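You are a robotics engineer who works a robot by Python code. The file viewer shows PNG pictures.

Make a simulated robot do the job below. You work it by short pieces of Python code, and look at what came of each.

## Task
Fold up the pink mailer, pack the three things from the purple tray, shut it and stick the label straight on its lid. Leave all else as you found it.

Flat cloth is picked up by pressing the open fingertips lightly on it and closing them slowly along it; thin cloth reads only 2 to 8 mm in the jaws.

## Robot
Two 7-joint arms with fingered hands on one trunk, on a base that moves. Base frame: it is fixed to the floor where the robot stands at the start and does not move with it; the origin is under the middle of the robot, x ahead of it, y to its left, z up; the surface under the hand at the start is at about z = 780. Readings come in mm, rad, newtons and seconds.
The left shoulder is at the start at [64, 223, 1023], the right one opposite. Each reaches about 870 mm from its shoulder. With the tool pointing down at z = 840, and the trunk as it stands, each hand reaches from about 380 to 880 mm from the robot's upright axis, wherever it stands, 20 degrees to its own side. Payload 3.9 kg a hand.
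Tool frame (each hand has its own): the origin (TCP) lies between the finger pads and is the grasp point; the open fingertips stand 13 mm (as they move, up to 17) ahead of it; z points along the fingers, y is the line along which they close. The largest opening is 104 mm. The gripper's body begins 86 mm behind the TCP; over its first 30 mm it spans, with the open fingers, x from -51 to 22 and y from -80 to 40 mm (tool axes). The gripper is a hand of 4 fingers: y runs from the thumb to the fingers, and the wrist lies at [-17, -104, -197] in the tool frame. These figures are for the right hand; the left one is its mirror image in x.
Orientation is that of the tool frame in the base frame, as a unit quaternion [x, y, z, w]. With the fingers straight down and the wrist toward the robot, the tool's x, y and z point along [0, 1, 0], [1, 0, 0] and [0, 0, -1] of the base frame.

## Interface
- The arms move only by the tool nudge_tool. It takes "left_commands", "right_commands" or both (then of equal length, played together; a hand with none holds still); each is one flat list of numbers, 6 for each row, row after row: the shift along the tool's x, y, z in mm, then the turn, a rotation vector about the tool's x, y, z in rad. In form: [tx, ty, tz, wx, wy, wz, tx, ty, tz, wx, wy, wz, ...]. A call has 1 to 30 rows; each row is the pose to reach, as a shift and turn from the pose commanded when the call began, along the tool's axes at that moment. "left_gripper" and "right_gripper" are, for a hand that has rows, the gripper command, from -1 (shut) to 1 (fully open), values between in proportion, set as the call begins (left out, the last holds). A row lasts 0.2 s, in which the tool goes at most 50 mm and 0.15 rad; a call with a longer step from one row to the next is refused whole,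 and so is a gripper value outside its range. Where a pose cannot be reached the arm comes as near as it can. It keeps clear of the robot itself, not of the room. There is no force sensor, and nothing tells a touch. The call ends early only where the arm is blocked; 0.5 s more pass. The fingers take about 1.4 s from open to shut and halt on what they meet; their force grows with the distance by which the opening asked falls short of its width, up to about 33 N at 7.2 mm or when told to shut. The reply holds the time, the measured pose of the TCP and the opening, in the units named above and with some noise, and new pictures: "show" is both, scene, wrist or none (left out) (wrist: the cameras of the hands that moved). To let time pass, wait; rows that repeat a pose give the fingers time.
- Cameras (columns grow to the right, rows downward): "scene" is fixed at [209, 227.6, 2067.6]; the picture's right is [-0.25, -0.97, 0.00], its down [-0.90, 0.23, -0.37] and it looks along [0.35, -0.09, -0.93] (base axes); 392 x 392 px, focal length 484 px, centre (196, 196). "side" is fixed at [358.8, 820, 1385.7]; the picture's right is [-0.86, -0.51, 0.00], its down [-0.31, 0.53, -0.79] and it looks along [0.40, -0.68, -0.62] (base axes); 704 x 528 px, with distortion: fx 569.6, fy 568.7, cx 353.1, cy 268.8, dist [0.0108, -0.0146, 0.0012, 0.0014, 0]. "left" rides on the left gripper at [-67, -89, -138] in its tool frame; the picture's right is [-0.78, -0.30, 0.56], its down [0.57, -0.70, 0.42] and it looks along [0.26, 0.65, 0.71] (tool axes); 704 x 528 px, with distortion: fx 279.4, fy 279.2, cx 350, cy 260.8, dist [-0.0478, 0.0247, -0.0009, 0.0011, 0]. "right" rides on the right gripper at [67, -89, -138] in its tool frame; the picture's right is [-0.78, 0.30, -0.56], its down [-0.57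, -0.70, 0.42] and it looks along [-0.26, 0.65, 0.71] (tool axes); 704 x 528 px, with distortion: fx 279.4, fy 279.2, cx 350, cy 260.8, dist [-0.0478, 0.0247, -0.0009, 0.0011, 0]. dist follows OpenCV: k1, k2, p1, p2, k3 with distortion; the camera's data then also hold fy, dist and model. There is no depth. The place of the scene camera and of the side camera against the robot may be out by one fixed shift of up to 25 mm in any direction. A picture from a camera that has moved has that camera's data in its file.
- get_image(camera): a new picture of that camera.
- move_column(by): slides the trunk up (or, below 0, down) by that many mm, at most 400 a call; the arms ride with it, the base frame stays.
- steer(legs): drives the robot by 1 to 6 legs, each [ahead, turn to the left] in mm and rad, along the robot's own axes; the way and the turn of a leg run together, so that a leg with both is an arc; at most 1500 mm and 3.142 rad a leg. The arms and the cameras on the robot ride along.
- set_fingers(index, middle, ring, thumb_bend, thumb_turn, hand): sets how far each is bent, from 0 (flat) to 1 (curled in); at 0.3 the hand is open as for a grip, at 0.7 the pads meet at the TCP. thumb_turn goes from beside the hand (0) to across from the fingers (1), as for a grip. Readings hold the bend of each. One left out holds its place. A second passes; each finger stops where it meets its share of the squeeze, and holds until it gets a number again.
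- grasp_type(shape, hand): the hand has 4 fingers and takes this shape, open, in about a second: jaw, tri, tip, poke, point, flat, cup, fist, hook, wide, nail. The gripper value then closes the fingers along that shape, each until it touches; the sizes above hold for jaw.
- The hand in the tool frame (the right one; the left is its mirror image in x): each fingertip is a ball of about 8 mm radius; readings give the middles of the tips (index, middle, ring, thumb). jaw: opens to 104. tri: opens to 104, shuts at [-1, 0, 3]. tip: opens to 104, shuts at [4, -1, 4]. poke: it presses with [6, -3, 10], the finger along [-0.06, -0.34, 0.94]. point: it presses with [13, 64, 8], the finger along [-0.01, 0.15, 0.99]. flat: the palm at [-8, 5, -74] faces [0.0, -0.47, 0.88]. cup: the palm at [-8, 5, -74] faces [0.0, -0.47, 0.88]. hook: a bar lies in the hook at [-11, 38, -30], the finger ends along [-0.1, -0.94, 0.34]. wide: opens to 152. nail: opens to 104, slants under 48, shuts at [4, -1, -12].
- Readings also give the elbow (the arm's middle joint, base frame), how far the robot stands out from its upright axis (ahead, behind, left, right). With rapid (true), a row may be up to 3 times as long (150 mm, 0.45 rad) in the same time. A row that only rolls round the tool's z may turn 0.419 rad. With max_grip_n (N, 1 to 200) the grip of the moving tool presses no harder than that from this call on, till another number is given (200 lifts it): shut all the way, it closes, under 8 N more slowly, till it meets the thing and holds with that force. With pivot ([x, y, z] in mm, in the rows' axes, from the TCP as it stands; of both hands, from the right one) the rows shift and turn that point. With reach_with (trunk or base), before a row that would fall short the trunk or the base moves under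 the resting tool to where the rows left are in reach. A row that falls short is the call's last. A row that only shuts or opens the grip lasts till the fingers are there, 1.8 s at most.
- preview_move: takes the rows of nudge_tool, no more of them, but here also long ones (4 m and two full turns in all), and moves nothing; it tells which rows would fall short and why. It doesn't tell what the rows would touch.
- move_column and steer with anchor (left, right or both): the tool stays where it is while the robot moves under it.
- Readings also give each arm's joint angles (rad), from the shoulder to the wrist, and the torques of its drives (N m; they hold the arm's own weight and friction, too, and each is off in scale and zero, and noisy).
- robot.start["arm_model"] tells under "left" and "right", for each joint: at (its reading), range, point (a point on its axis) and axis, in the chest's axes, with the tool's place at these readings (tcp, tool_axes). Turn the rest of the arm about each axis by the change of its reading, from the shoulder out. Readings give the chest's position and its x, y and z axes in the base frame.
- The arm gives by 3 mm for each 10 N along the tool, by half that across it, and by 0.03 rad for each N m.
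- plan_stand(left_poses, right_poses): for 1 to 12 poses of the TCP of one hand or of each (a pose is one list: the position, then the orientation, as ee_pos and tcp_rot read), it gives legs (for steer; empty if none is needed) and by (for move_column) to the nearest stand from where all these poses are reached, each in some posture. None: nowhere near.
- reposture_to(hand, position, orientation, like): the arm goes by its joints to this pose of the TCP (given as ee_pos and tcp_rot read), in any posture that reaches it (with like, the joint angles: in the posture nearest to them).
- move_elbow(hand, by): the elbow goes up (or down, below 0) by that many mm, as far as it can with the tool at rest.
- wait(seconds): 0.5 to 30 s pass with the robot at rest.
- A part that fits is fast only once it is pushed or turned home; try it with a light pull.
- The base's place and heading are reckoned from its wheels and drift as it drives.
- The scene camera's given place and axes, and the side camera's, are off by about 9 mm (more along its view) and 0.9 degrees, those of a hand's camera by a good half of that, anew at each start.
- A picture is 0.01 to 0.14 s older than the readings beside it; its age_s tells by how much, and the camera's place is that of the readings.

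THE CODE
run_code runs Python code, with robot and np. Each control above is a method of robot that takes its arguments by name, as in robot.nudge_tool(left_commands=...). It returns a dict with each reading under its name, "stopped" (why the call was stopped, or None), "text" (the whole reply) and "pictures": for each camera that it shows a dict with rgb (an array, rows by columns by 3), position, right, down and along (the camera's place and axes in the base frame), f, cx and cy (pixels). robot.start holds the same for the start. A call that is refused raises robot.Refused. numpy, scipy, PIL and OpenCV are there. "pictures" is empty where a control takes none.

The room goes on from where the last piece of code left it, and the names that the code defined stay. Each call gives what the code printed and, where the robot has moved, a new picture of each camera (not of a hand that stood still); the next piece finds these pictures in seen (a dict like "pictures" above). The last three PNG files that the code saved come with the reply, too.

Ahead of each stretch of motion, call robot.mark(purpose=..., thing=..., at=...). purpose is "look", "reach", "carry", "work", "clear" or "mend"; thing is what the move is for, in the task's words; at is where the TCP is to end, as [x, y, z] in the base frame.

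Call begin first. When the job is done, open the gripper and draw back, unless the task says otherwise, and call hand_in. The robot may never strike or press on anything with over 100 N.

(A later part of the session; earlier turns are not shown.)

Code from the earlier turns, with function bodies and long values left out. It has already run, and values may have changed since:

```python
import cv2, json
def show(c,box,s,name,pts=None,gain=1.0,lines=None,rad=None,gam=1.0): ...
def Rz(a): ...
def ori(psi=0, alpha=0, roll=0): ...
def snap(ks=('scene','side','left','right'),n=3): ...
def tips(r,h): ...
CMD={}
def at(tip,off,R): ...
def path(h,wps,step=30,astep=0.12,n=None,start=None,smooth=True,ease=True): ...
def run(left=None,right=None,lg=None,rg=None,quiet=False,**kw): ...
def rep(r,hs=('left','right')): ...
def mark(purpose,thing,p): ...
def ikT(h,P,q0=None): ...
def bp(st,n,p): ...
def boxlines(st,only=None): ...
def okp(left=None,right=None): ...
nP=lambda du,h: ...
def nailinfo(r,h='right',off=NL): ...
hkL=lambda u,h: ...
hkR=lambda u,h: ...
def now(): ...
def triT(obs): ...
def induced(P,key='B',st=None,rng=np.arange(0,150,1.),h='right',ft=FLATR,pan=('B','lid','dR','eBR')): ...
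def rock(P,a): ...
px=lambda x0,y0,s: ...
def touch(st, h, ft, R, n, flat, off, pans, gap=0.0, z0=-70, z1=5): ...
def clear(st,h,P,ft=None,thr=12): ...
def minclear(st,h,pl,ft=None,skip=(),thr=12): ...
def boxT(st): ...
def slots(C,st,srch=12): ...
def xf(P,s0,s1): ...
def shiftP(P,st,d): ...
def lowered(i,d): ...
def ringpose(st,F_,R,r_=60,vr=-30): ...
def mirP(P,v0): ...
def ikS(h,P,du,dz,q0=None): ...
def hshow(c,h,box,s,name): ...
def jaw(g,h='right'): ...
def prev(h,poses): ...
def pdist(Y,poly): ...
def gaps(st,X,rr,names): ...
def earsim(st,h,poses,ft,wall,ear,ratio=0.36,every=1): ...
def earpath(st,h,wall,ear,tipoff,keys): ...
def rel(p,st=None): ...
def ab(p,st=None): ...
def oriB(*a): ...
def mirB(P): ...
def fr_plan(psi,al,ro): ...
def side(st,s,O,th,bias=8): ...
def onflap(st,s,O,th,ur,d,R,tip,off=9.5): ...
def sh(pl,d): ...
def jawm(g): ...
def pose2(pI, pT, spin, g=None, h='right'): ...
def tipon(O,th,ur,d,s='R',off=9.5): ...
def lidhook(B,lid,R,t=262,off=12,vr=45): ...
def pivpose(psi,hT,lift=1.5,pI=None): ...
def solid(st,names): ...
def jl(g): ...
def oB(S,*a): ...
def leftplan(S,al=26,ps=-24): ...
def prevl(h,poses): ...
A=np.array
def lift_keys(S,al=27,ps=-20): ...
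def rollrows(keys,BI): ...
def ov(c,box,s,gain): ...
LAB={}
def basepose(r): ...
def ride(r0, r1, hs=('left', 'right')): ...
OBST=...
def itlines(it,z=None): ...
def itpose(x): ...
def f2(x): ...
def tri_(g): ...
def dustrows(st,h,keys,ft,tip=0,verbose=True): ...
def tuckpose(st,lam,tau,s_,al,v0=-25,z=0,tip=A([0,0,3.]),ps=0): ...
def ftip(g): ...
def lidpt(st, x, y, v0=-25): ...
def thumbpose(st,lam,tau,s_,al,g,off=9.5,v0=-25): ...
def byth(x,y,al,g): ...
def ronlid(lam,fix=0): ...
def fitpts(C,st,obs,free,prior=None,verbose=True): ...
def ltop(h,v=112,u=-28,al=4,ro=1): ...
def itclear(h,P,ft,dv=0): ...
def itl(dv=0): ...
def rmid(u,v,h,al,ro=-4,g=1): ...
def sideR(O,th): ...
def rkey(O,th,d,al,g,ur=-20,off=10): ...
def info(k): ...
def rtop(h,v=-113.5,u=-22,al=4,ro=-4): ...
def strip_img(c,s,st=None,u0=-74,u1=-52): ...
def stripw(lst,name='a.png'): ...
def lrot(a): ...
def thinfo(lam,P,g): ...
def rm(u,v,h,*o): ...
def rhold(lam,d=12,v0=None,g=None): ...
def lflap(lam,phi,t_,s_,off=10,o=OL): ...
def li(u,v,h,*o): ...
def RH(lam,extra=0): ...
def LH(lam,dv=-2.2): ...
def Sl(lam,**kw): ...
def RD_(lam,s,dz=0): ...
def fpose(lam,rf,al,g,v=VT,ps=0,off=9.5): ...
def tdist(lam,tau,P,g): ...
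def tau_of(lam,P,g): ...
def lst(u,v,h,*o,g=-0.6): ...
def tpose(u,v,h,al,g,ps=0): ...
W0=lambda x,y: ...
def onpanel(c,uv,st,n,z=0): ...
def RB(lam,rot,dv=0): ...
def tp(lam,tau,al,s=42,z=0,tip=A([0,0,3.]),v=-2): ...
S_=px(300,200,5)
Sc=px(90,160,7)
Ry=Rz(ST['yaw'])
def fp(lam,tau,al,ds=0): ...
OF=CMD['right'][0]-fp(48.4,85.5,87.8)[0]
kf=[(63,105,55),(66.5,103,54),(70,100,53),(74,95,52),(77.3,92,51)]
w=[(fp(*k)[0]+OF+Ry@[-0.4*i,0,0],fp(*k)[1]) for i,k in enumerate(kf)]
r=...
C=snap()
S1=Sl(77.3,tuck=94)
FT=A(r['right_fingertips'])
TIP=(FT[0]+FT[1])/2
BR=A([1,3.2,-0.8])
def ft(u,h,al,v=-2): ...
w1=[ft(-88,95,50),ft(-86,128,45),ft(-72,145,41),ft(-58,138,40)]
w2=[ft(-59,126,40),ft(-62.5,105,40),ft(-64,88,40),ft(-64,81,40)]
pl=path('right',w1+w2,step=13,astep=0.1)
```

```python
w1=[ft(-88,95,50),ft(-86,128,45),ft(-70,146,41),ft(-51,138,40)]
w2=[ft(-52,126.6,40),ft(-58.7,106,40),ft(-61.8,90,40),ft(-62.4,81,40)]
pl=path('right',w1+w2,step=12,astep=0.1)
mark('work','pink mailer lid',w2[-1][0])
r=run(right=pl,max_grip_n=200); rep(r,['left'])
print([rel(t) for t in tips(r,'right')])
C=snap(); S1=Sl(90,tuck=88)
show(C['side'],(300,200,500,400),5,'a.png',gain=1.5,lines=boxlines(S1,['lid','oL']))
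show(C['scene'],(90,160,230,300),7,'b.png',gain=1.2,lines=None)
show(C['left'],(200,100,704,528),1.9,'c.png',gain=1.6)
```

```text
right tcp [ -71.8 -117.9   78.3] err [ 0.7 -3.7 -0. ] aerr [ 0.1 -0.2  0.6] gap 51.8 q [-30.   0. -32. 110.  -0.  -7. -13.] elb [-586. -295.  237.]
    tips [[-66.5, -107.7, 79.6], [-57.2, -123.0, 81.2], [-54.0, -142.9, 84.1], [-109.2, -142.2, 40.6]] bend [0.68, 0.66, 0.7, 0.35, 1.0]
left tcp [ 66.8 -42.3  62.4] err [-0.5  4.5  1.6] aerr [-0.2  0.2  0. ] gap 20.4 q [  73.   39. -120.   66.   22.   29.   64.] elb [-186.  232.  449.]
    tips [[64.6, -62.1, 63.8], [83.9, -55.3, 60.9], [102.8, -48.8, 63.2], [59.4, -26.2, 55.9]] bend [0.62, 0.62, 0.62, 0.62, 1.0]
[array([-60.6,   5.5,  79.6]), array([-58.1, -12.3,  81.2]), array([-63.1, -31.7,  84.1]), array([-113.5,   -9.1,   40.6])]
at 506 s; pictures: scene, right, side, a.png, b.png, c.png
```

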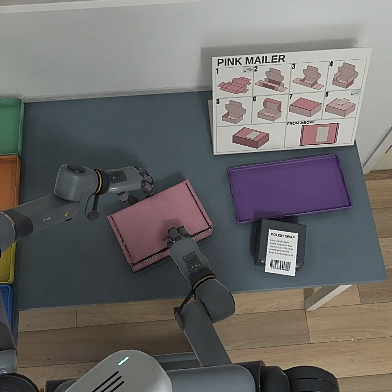

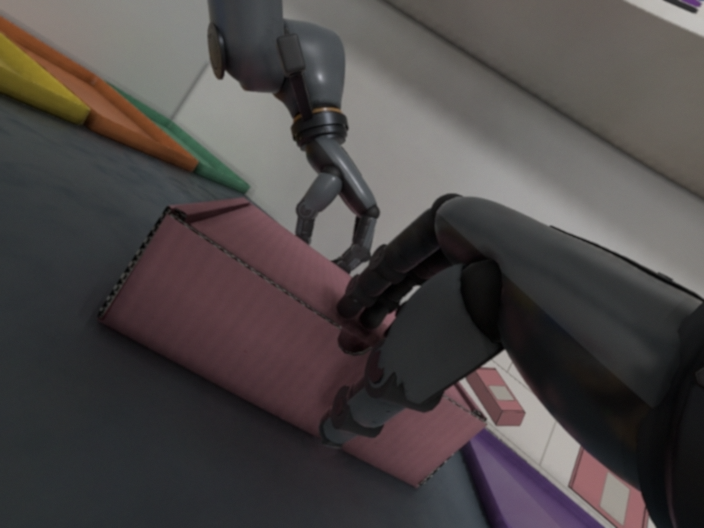

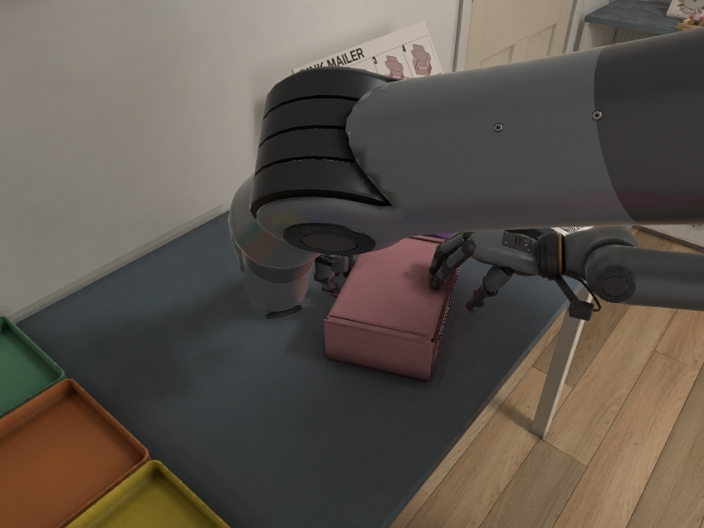

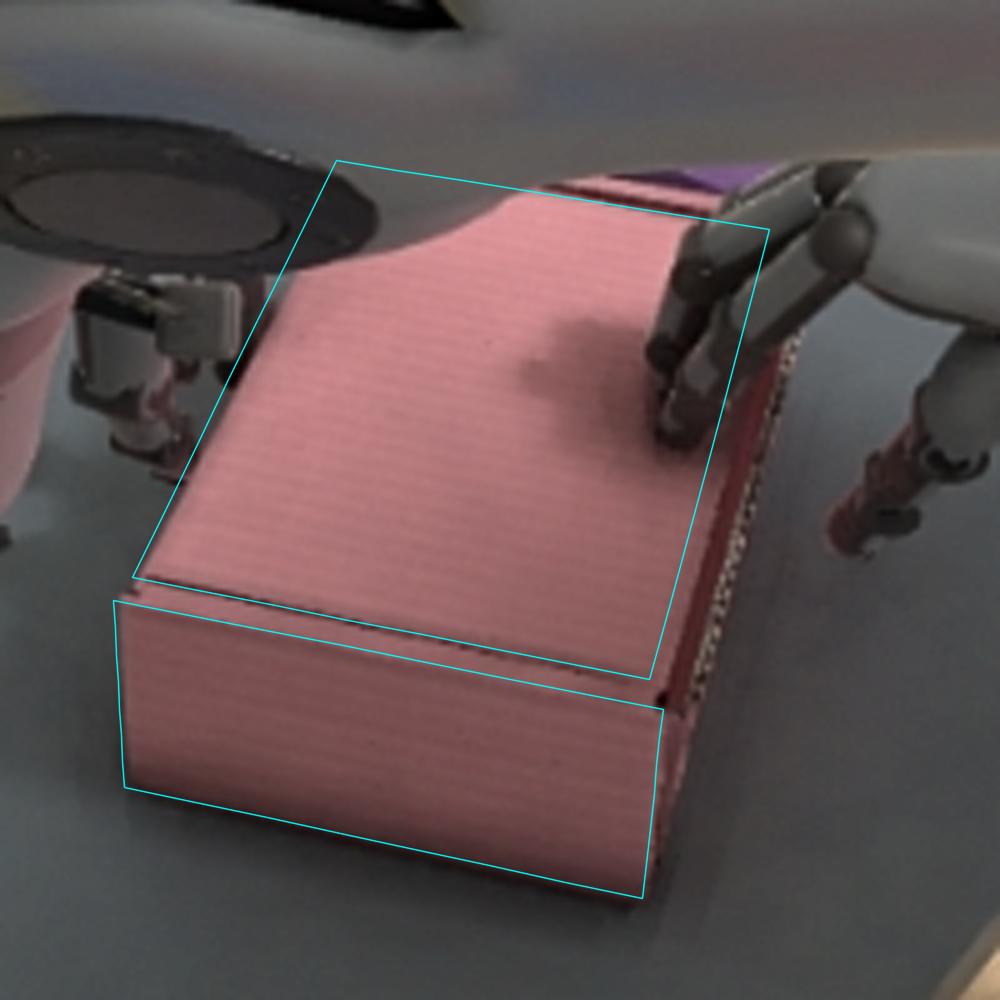

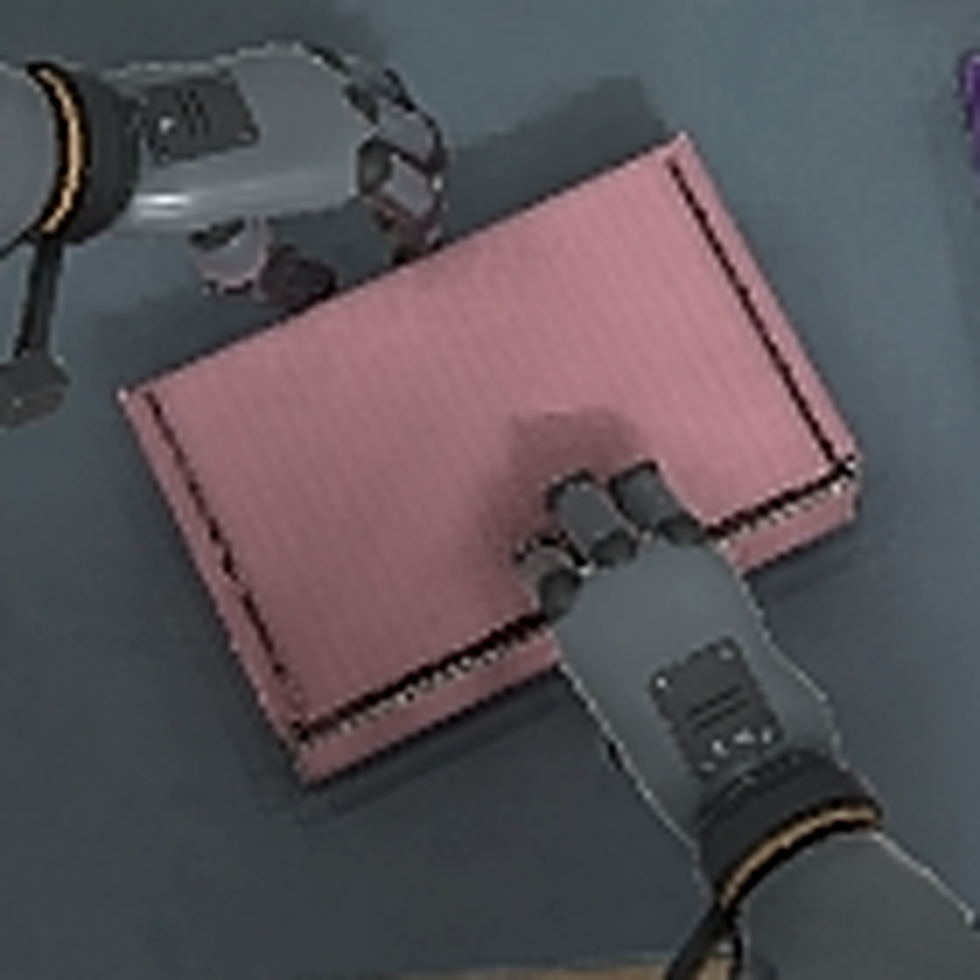

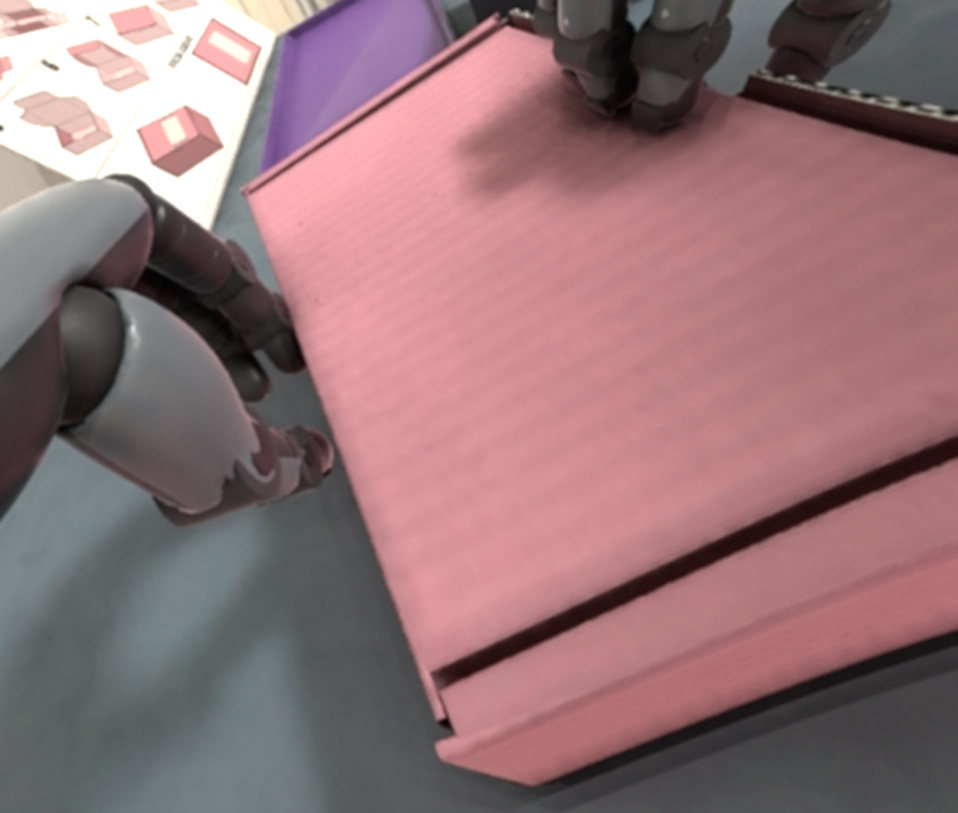

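```python
pl=path('right',[ft(-63,102,40)],step=6)
mark('clear','pink mailer lid',pl[-1][0])
r=run(right=pl)
C=snap(); C_a=C
show(C['side'],(300,200,500,400),5,'a.png',gain=1.5,lines=boxlines(S1,['lid','oL']))
show(C['right'],(50,150,550,528),2,'b.png',gain=1.6)
show(C['left'],(200,100,704,528),1.9,'c.png',gain=1.6)
```

```text
right tcp [ -75.  -117.5   98.8] err [-1.9 -3.1 -0.5] aerr [ 0.  -0.1  0.5] gap 50.8 q [-31.  -0. -33. 114.  -2. -10. -12.] elb [-589. -294.  243.]
    tips [[-70.6, -107.1, 100.2], [-58.1, -122.1, 102.0], [-57.1, -142.5, 104.6], [-112.4, -141.8, 61.1]] bend [0.69, 0.64, 0.7, 0.35, 1.0]
at 507 s; pictures: scene, right, side, a.png, b.png, c.png
```

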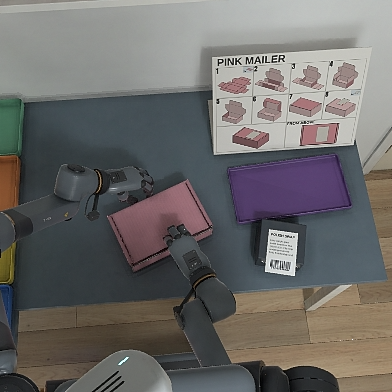

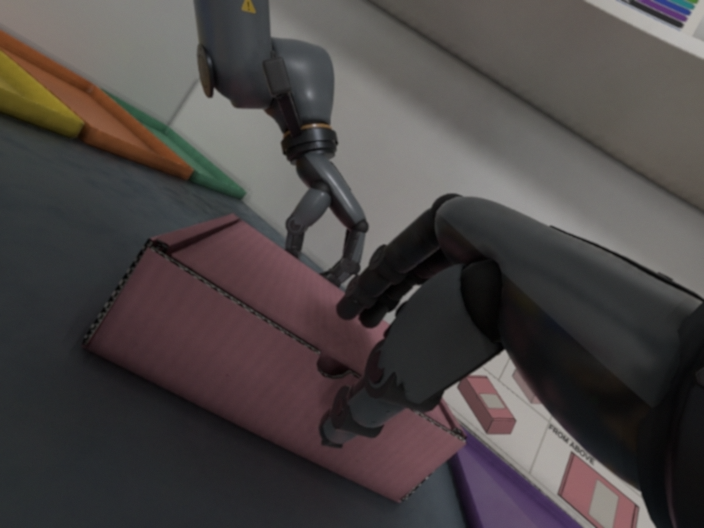

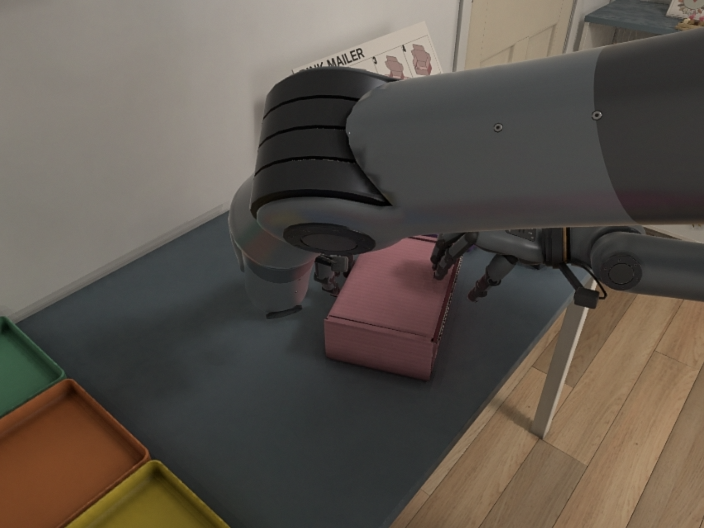

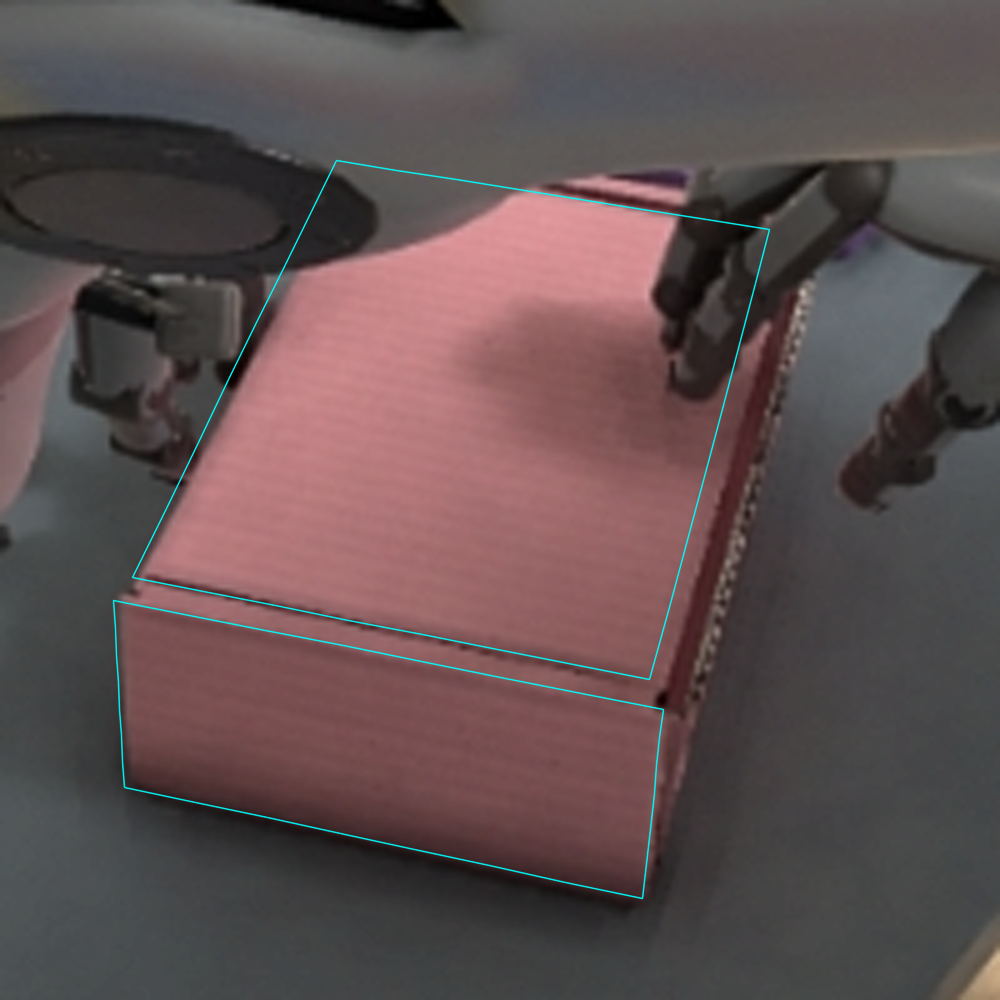

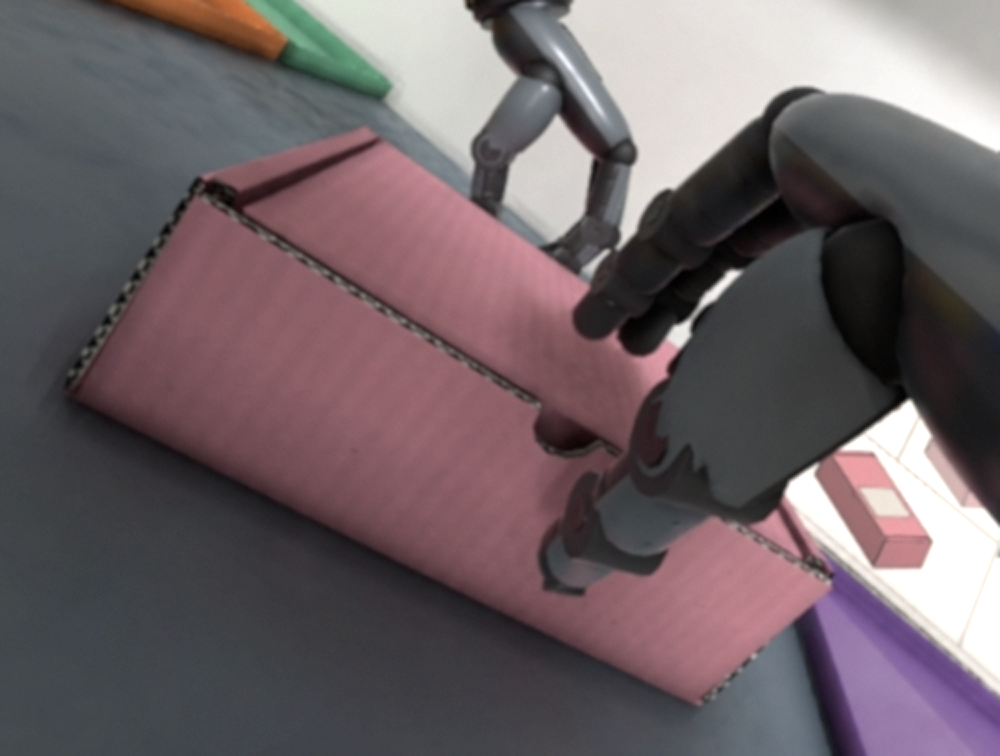

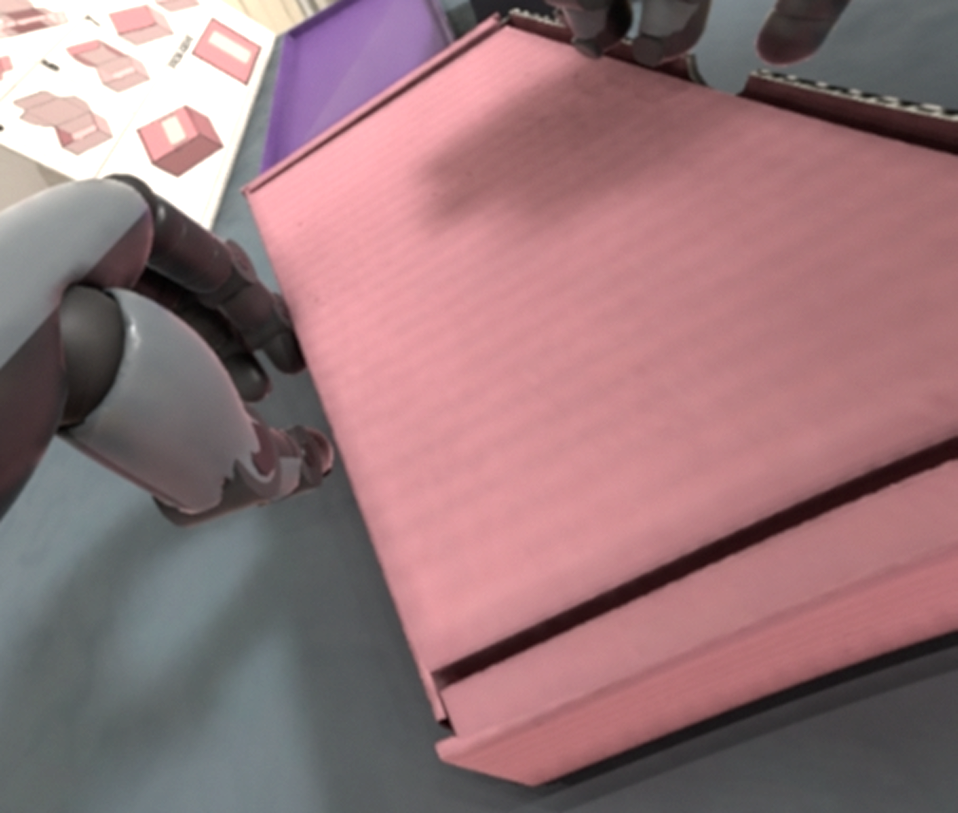

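```python
C=snap(n=6)
show(C['scene'],(235,195,325,285),10,'a.png',gain=1.0)
show(C['left'],(230,70,370,220),7,'b.png',gain=1.2)
show(C['scene'],(205,45,375,160),6,'c.png',gain=1.0)
print(LAB); print(OBST)
for j in robot.start['arm_model']['right'].get('joints',[]): print(np.degrees(j['range']).round())
```

```text
{'nl': array([-168.2, -349.8,   73. ]), 'nr': array([-185.4, -425.4,   72.5]), 'fl': array([ -56.9, -375.3,   75.4]), 'fr': array([ -74.2, -450.2,   75.9]), 'barL': array([-140.2, -343.6,   72.8]), 'barR': array([-163.9, -443.6,   71. ]), 'prNL': array([-130. , -338.8,   72.9]), 'prFL': array([ -27.1, -361.6,   74. ]), 'prNLb': array([-131.4, -338.5,    2.1])}
[('table', array([-204., -700.,  -70.]), array([450. , 290. ,  -1.5])), ('ptray', array([  -8., -640.,    0.]), array([ 185., -292.,   13.])), ('trays', array([-640.,  283.,  -70.]), array([450., 640.,  24.])), ('sheet', array([ 200., -700.,    0.]), array([ 450., -255.,  300.])), ('printer', array([-135., -400.,    0.]), array([ -27., -338.,   75.])), ('printer2', array([-160., -476.,    0.]), array([ -38., -400.,   75.])), ('label', array([-187., -450.,   70.]), array([ -56., -349.,   76.]))]
at 507 s; pictures: a.png, b.png, c.png
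```

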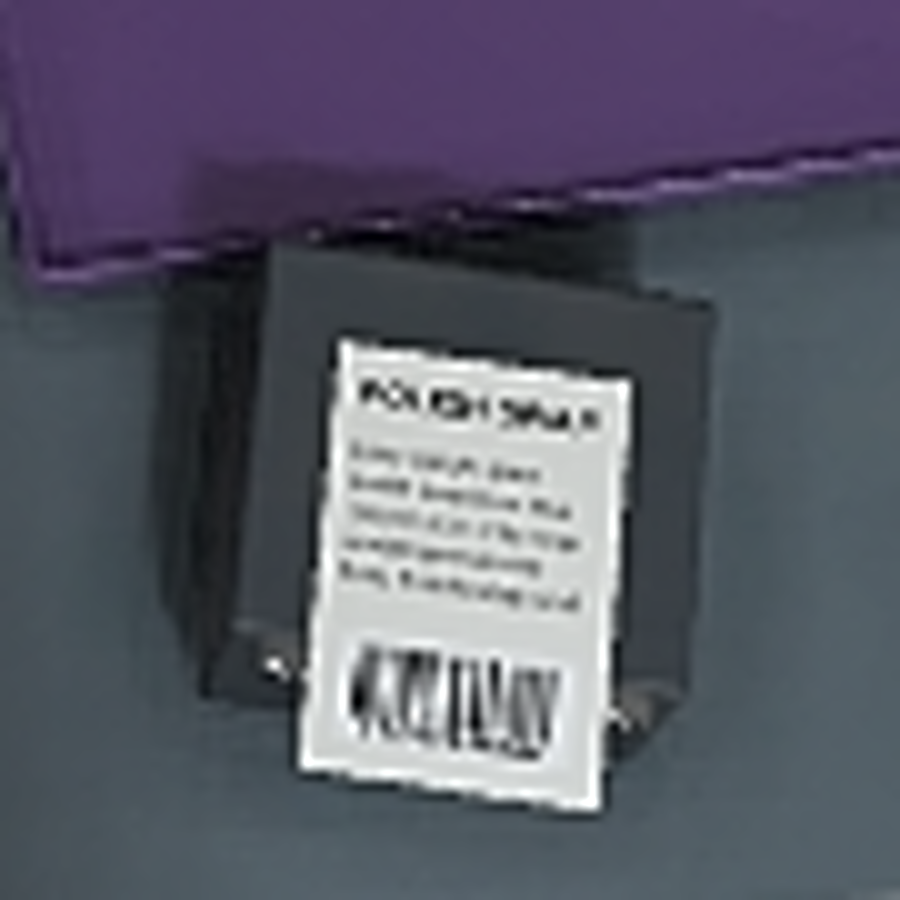

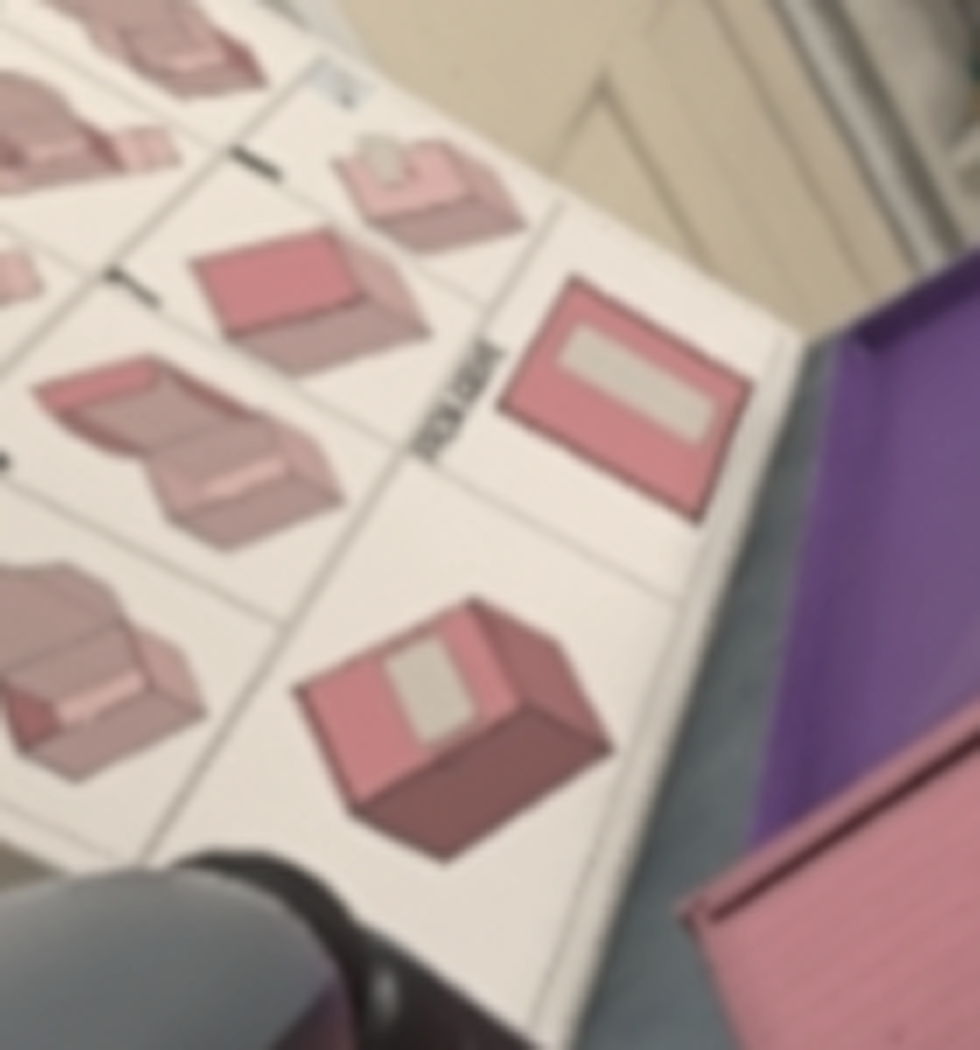

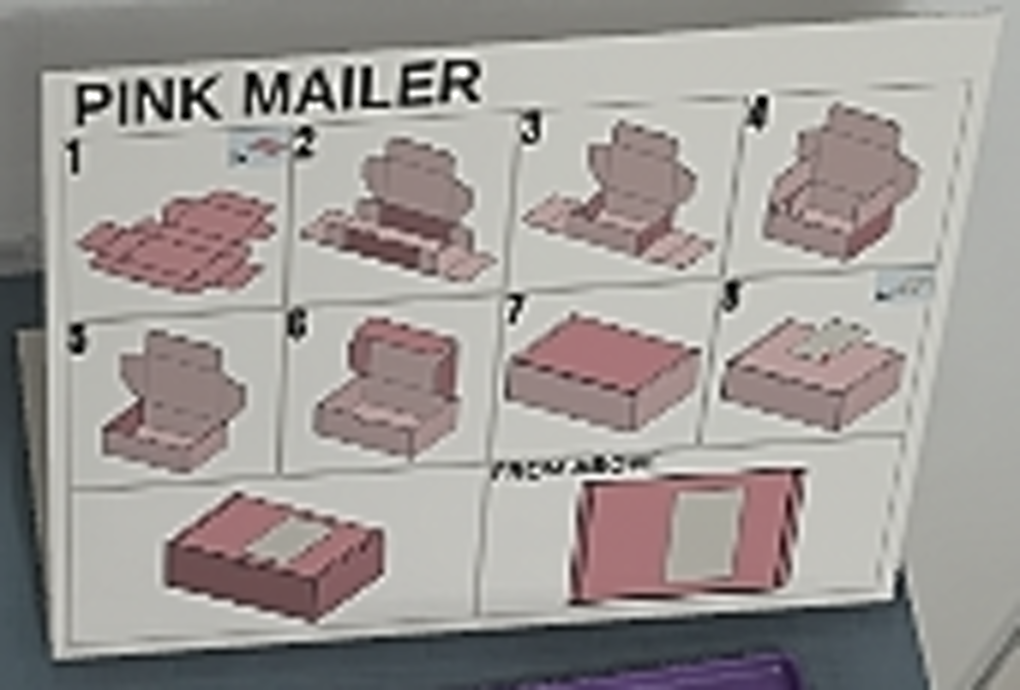

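```python
C=snap(n=10)
show(C['scene'],(292,116,348,152),18,'a.png',gain=1.0)
show(C['left'],(295,102,345,150),20,'b.png',gain=1.2)
```

```text
at 507 s; pictures: a.png, b.png
```

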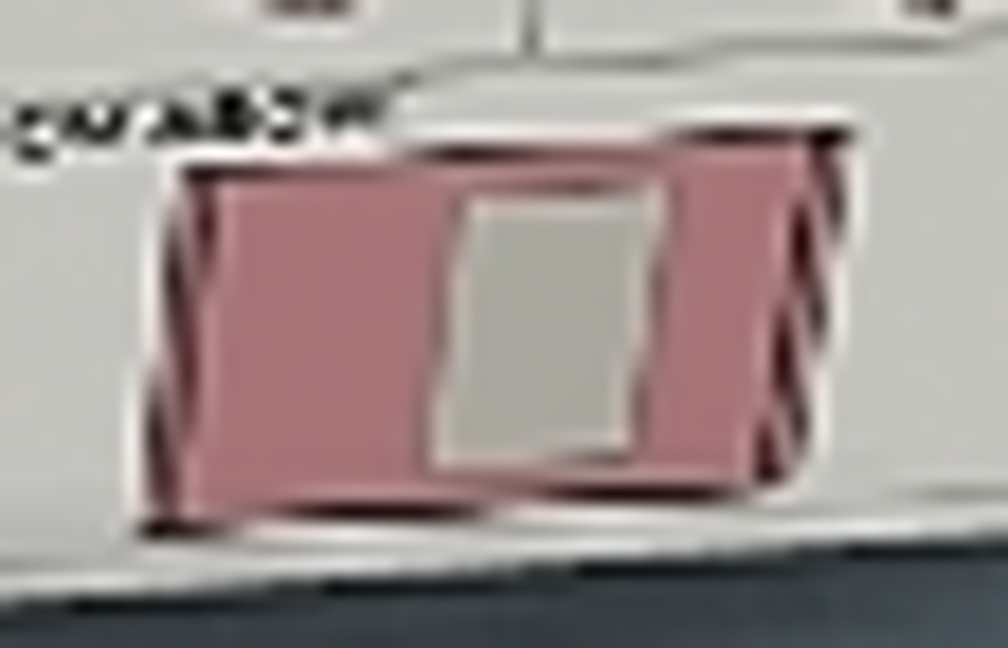

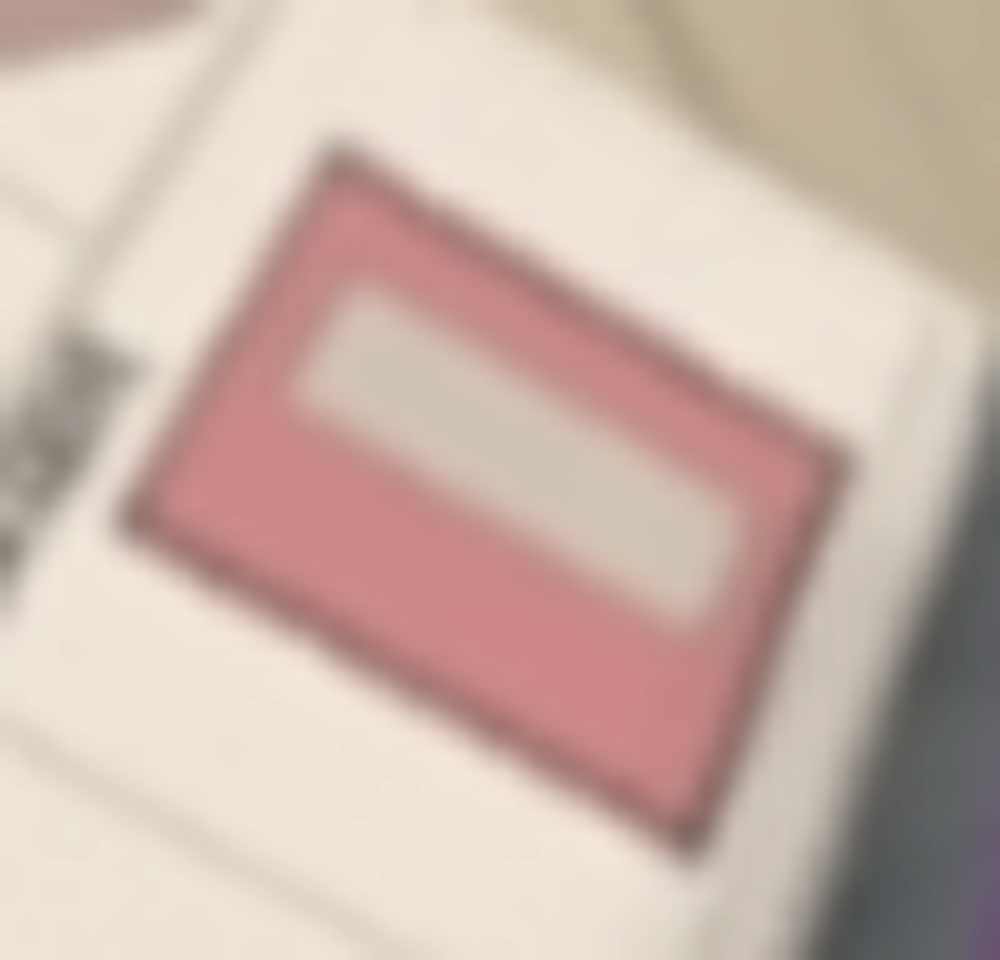

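```python
dst=np.float32([[76,119],[76,-119],[-76,-119],[-76,119]])
for src,lab in [([[184,176],[848,131],[790,486],[143,532]],[[463,194],[670,180],[634,455],[428,474]]),
                ([[120,525],[338,145],[852,462],[695,858]],[[280,405],[365,272],[755,502],[695,648]])]:
    H=cv2.getPerspectiveTransform(np.float32(src),dst); q=cv2.perspectiveTransform(np.float32([lab]),H)[0]; print(q.round(1),q.mean(0).round(1))
show(C['scene'],(90,160,230,300),7,'a.png',gain=1.2)
show(C['left'],(300,80,704,528),2.2,'b.png',gain=1.4)
```

```text
[[ 60.4  17.5]
 [ 60.4 -56.9]
 [-57.4 -59. ]
 [-59.3  16.4]] [  1.  -20.5]
[[ 57.9  24.3]
 [ 55.4 -63.5]
 [-56.5 -67.2]
 [-56.7  22.4]] [  0. -21.]
at 507 s; pictures: a.png, b.png
```

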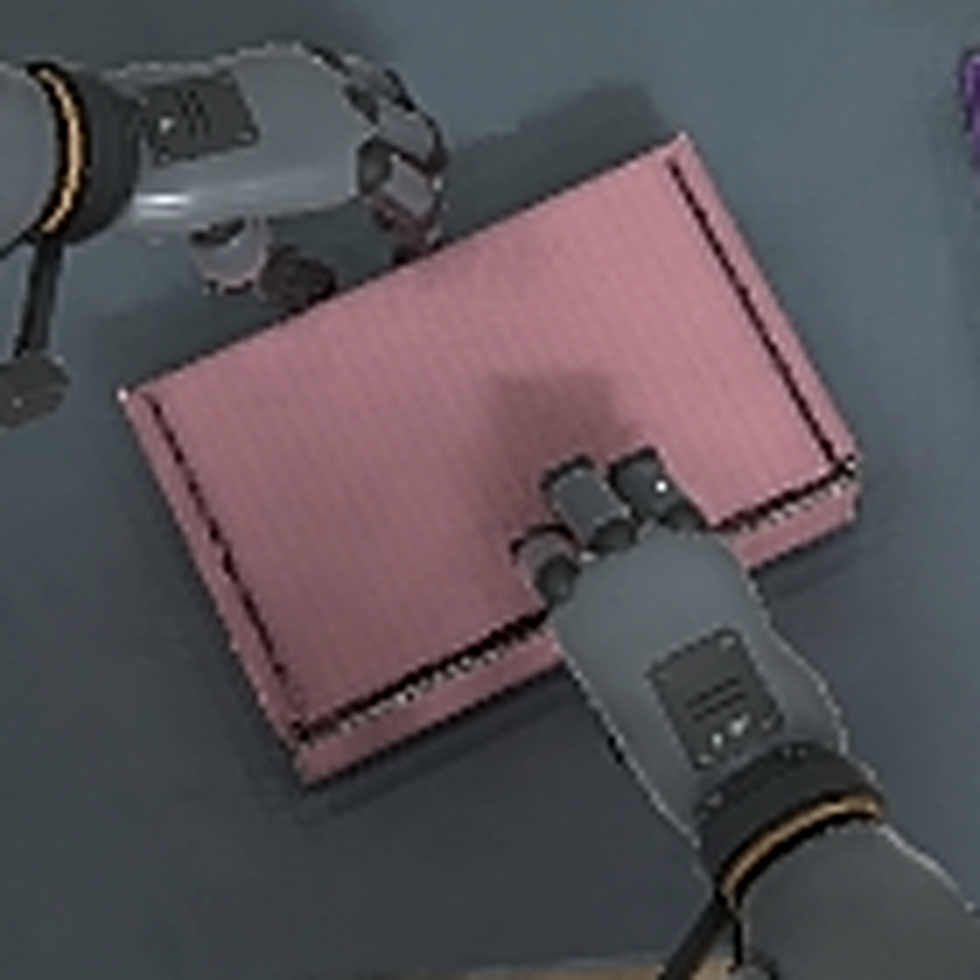

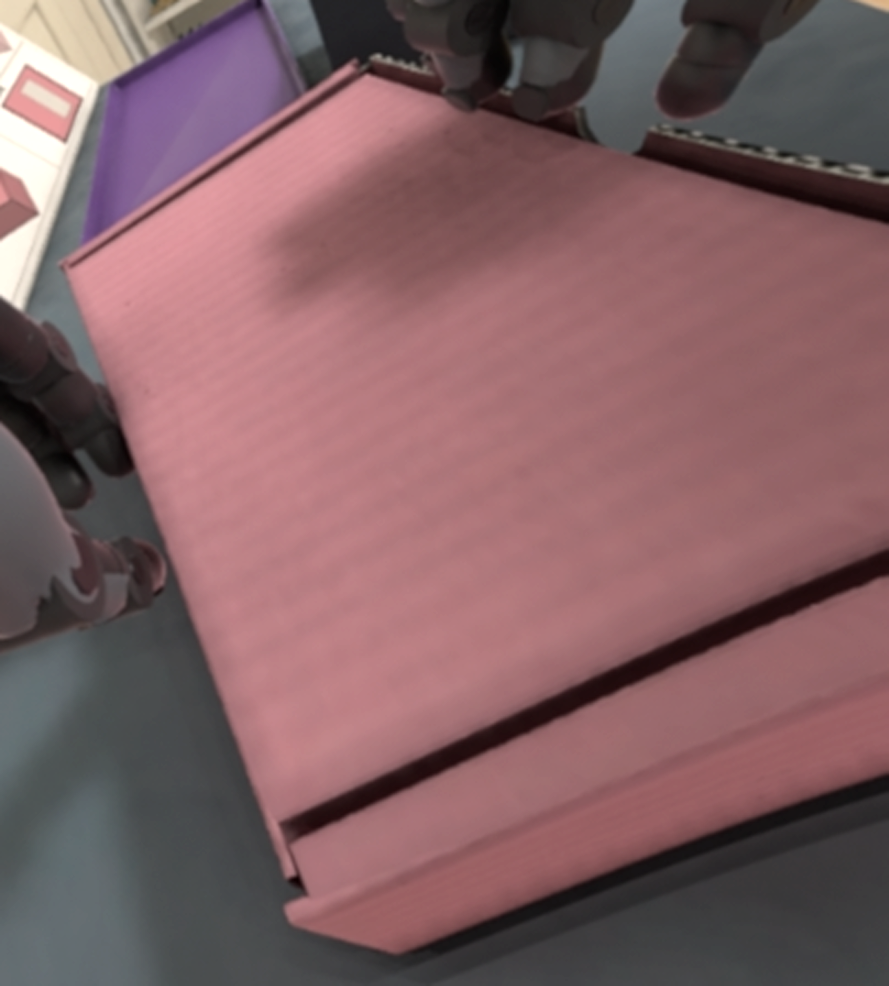

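```python
Lf=px(300,80,2.2); Rr=px(50,150,2)
obs=[('side','oL',(76,192,-1.5),S_(120,601)),('side','oL',(-76,192,-1.5),S_(664,712)),('side','oL',(-76,118,-1.5),S_(648,900)),('side','oL',(76,118,-1.5),S_(130,790)),
('scene','oL',(76,192,-1.5),Sc(118,395)),('scene','oR',(76,-192,-1.5),Sc(685,129)),('scene','F',(-74,115,-1.5),Sc(310,787)),('scene','F',(-74,-115,-1.5),Sc(855,520)),
('left','oL',(76,192,-1.5),Lf(285,912)),('left','oR',(76,-192),Lf(58,263)),('left','lid',(292,-107,-1.5),Lf(365,75)),('left','F',(-147,11),Lf(652,130)),('left','F',(-147,-115),Lf(372,57)),
('right','F',(-147,115),Rr(203,190)),('right','F',(-147,-115),Rr(833,577)),('right','F',(-74,115,-1.5),Rr(72,395)),('right','F',(-74,-115,-1.5),Rr(700,708)),('right','F',(-147,11),Rr(541,405)),('right','oL',(76,192,0),Rr(365,127))]
S2=fitpts(C,Sl(91,tuck=88),obs,['u','v','yaw','lid','F','B'],prior={'F':3,'B':1.5})
ST=dict(S2); Ry=Rz(ST['yaw']); print(rel(bp(ST,'lid',(292,0,-1.5))),rel(bp(ST,'lid',(147,0,-1.5))))
LY=-12.8; NM=(LAB['nl']+LAB['nr'])/2
print(robot.start['arm_model']['right'].keys())
for al in (55,65,75,85,90):
    for ro in (0,):
        P=at(NM+Rz(LY)@[12,0,0],[0,0,3],ori(LY,al,ro)); q,e,ea,J,mg=ikT('right',P); print(al,ro,np.degrees(q).round(),np.round(e,1),np.round(ea,3),np.round(mg,2),J.round()[[3,5]],prevl('right',[P]))
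```

```text
{'u': -11.2, 'v': -92.0, 'yaw': 21.8, 'lid': 90.9, 'F': 86.1, 'B': 89.5} res [1.7 0.5 1.4 2.1 1.8 0.9 1.8 1.2 3.7 1.9 0.  2.9 1.8 3.1 4.1 3.9 2.8 1.5 3.9]
[-70.4  -0.   73.5] [74.6 -0.  74.5]
dict_keys(['at', 'range', 'point', 'axis', 'slides', 'tcp', 'tool_axes'])
55 0 [-50.  -7.  -8. 109.   1.  29.  -6.] 0.0 0.003 15.72 [[-660. -253.  290.]
 [-387. -357.  102.]] ok
65 0 [-46.  -2. -10. 101.   8.  44. -11.] 0.0 0.002 20.44 [[-651. -280.  278.]
 [-388. -357.   62.]] ok
75 0 [-40.   0. -10.  92.  11.  60. -12.] 0.0 0.001 23.39 [[-631. -298.  262.]
 [-383. -358.   24.]] ok
85 0 [-33.   2. -10.  80.  12.  75. -12.] 0.0 0.001 24.8 [[-601. -311.  244.]
 [-371. -361.  -14.]] ok
90 0 [-29.   2. -10.  74.  12.  82. -12.] 0.0 0.002 25.15 [[-582. -315.  236.]
 [-363. -362.  -32.]] ok
at 507 s; pictures: scene, side
```

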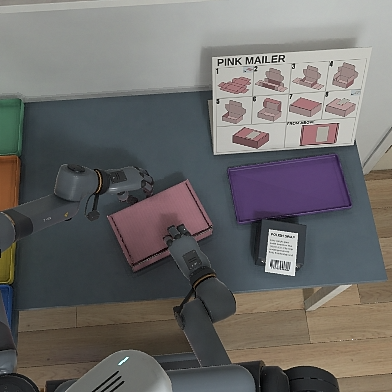

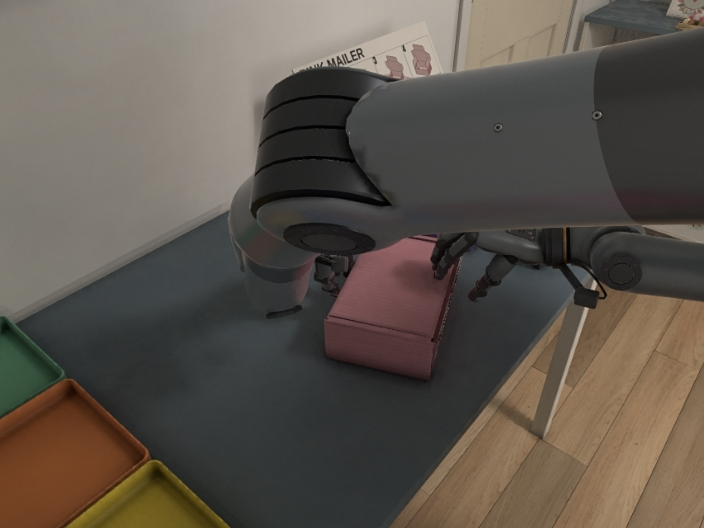

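```python
RL=ori(LY,80,0); PG=at(NM+Rz(LY)@[12,0,0],[0,0,3],RL); BR=A([1,3.3,-0.5])
pre=(PG[0]+Rz(LY)@[-42,0,0]+BR,RL)
P0=CMD['right']
w=[(P0[0]+Ry@[-35,-15,14],ori(18,46,0)),(A([-190,-270,100.]),ori(0,66,0)),pre]
pl=path('right',w,step=32,astep=0.11)
for P in pl: print(P[0].round(),{n:v[:2] for n,v in clear(ST,'right',P,jawm(-0.2),20).items()})
print(okp(right=pl))
```

```text
[ -86. -127.  108.] {'F': (18.2, 't10')}
[-100. -141.  113.] {}
[-116. -159.  113.] {}
[-134. -180.  111.] {}
[-154. -205.  109.] {}
[-173. -232.  105.] {}
[-187. -260.  101.] {}
[-195. -287.   97.] {}
[-201. -313.   91.] {}
[-205. -336.   85.] {}
[-207. -357.   79.] {}
[-208. -377.   73.] {'label': (18.4, 'i11')}
True
at 507 s; pictures: scene, side
```

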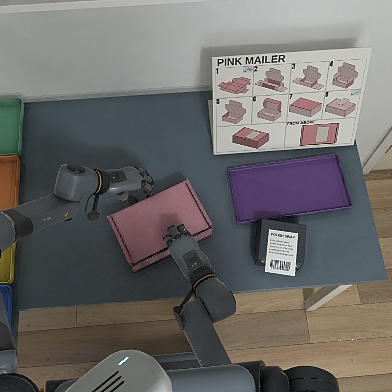

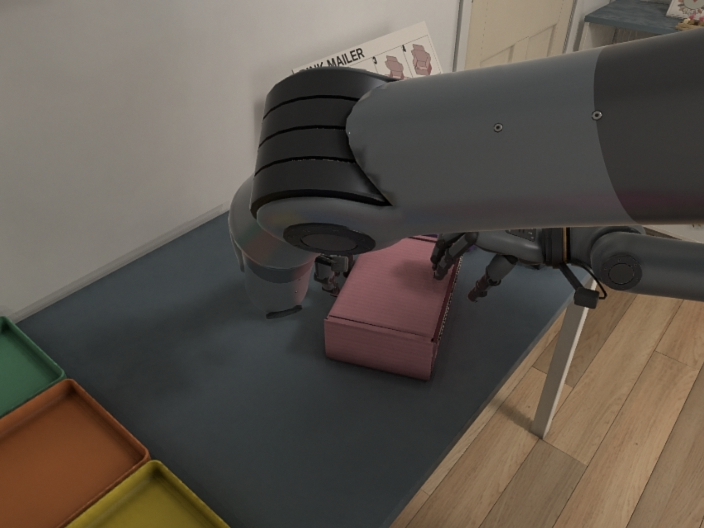

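```python
mark('reach','label',PG[0])
r=run(right=pl,rg=-0.2)
C=snap()
LP=[LAB[k] for k in ('nl','nr','fr','fl','nl')]
show(C['right'],(100,100,600,500),2,'a.png',gain=1.4,lines=[LP])
show(C['side'],(480,170,704,340),4.5,'b.png',gain=1.3,lines=[LP],pts=tips(r,'right'))
show(C['scene'],(235,195,325,305),9,'c.png',gain=1.0,lines=[LP],pts=tips(r,'right'))
```

```text
right tcp [-207.8 -379.4   70.4] err [ 0.1 -2.4 -2.4] aerr [ 0.2 -0.1  0.4] gap 41.8 q [-41.  13. -22.  90.  25.  74. -21.] elb [-644. -356.  269.]
    tips [[-197.7, -372.6, 97.4], [-200.9, -392.3, 96.8], [-208.9, -412.7, 98.5], [-209.9, -378.5, 40.2]] bend [0.54, 0.54, 0.54, 0.54, 1.0]
at 510 s; pictures: scene, right, side, a.png, b.png, c.png
```

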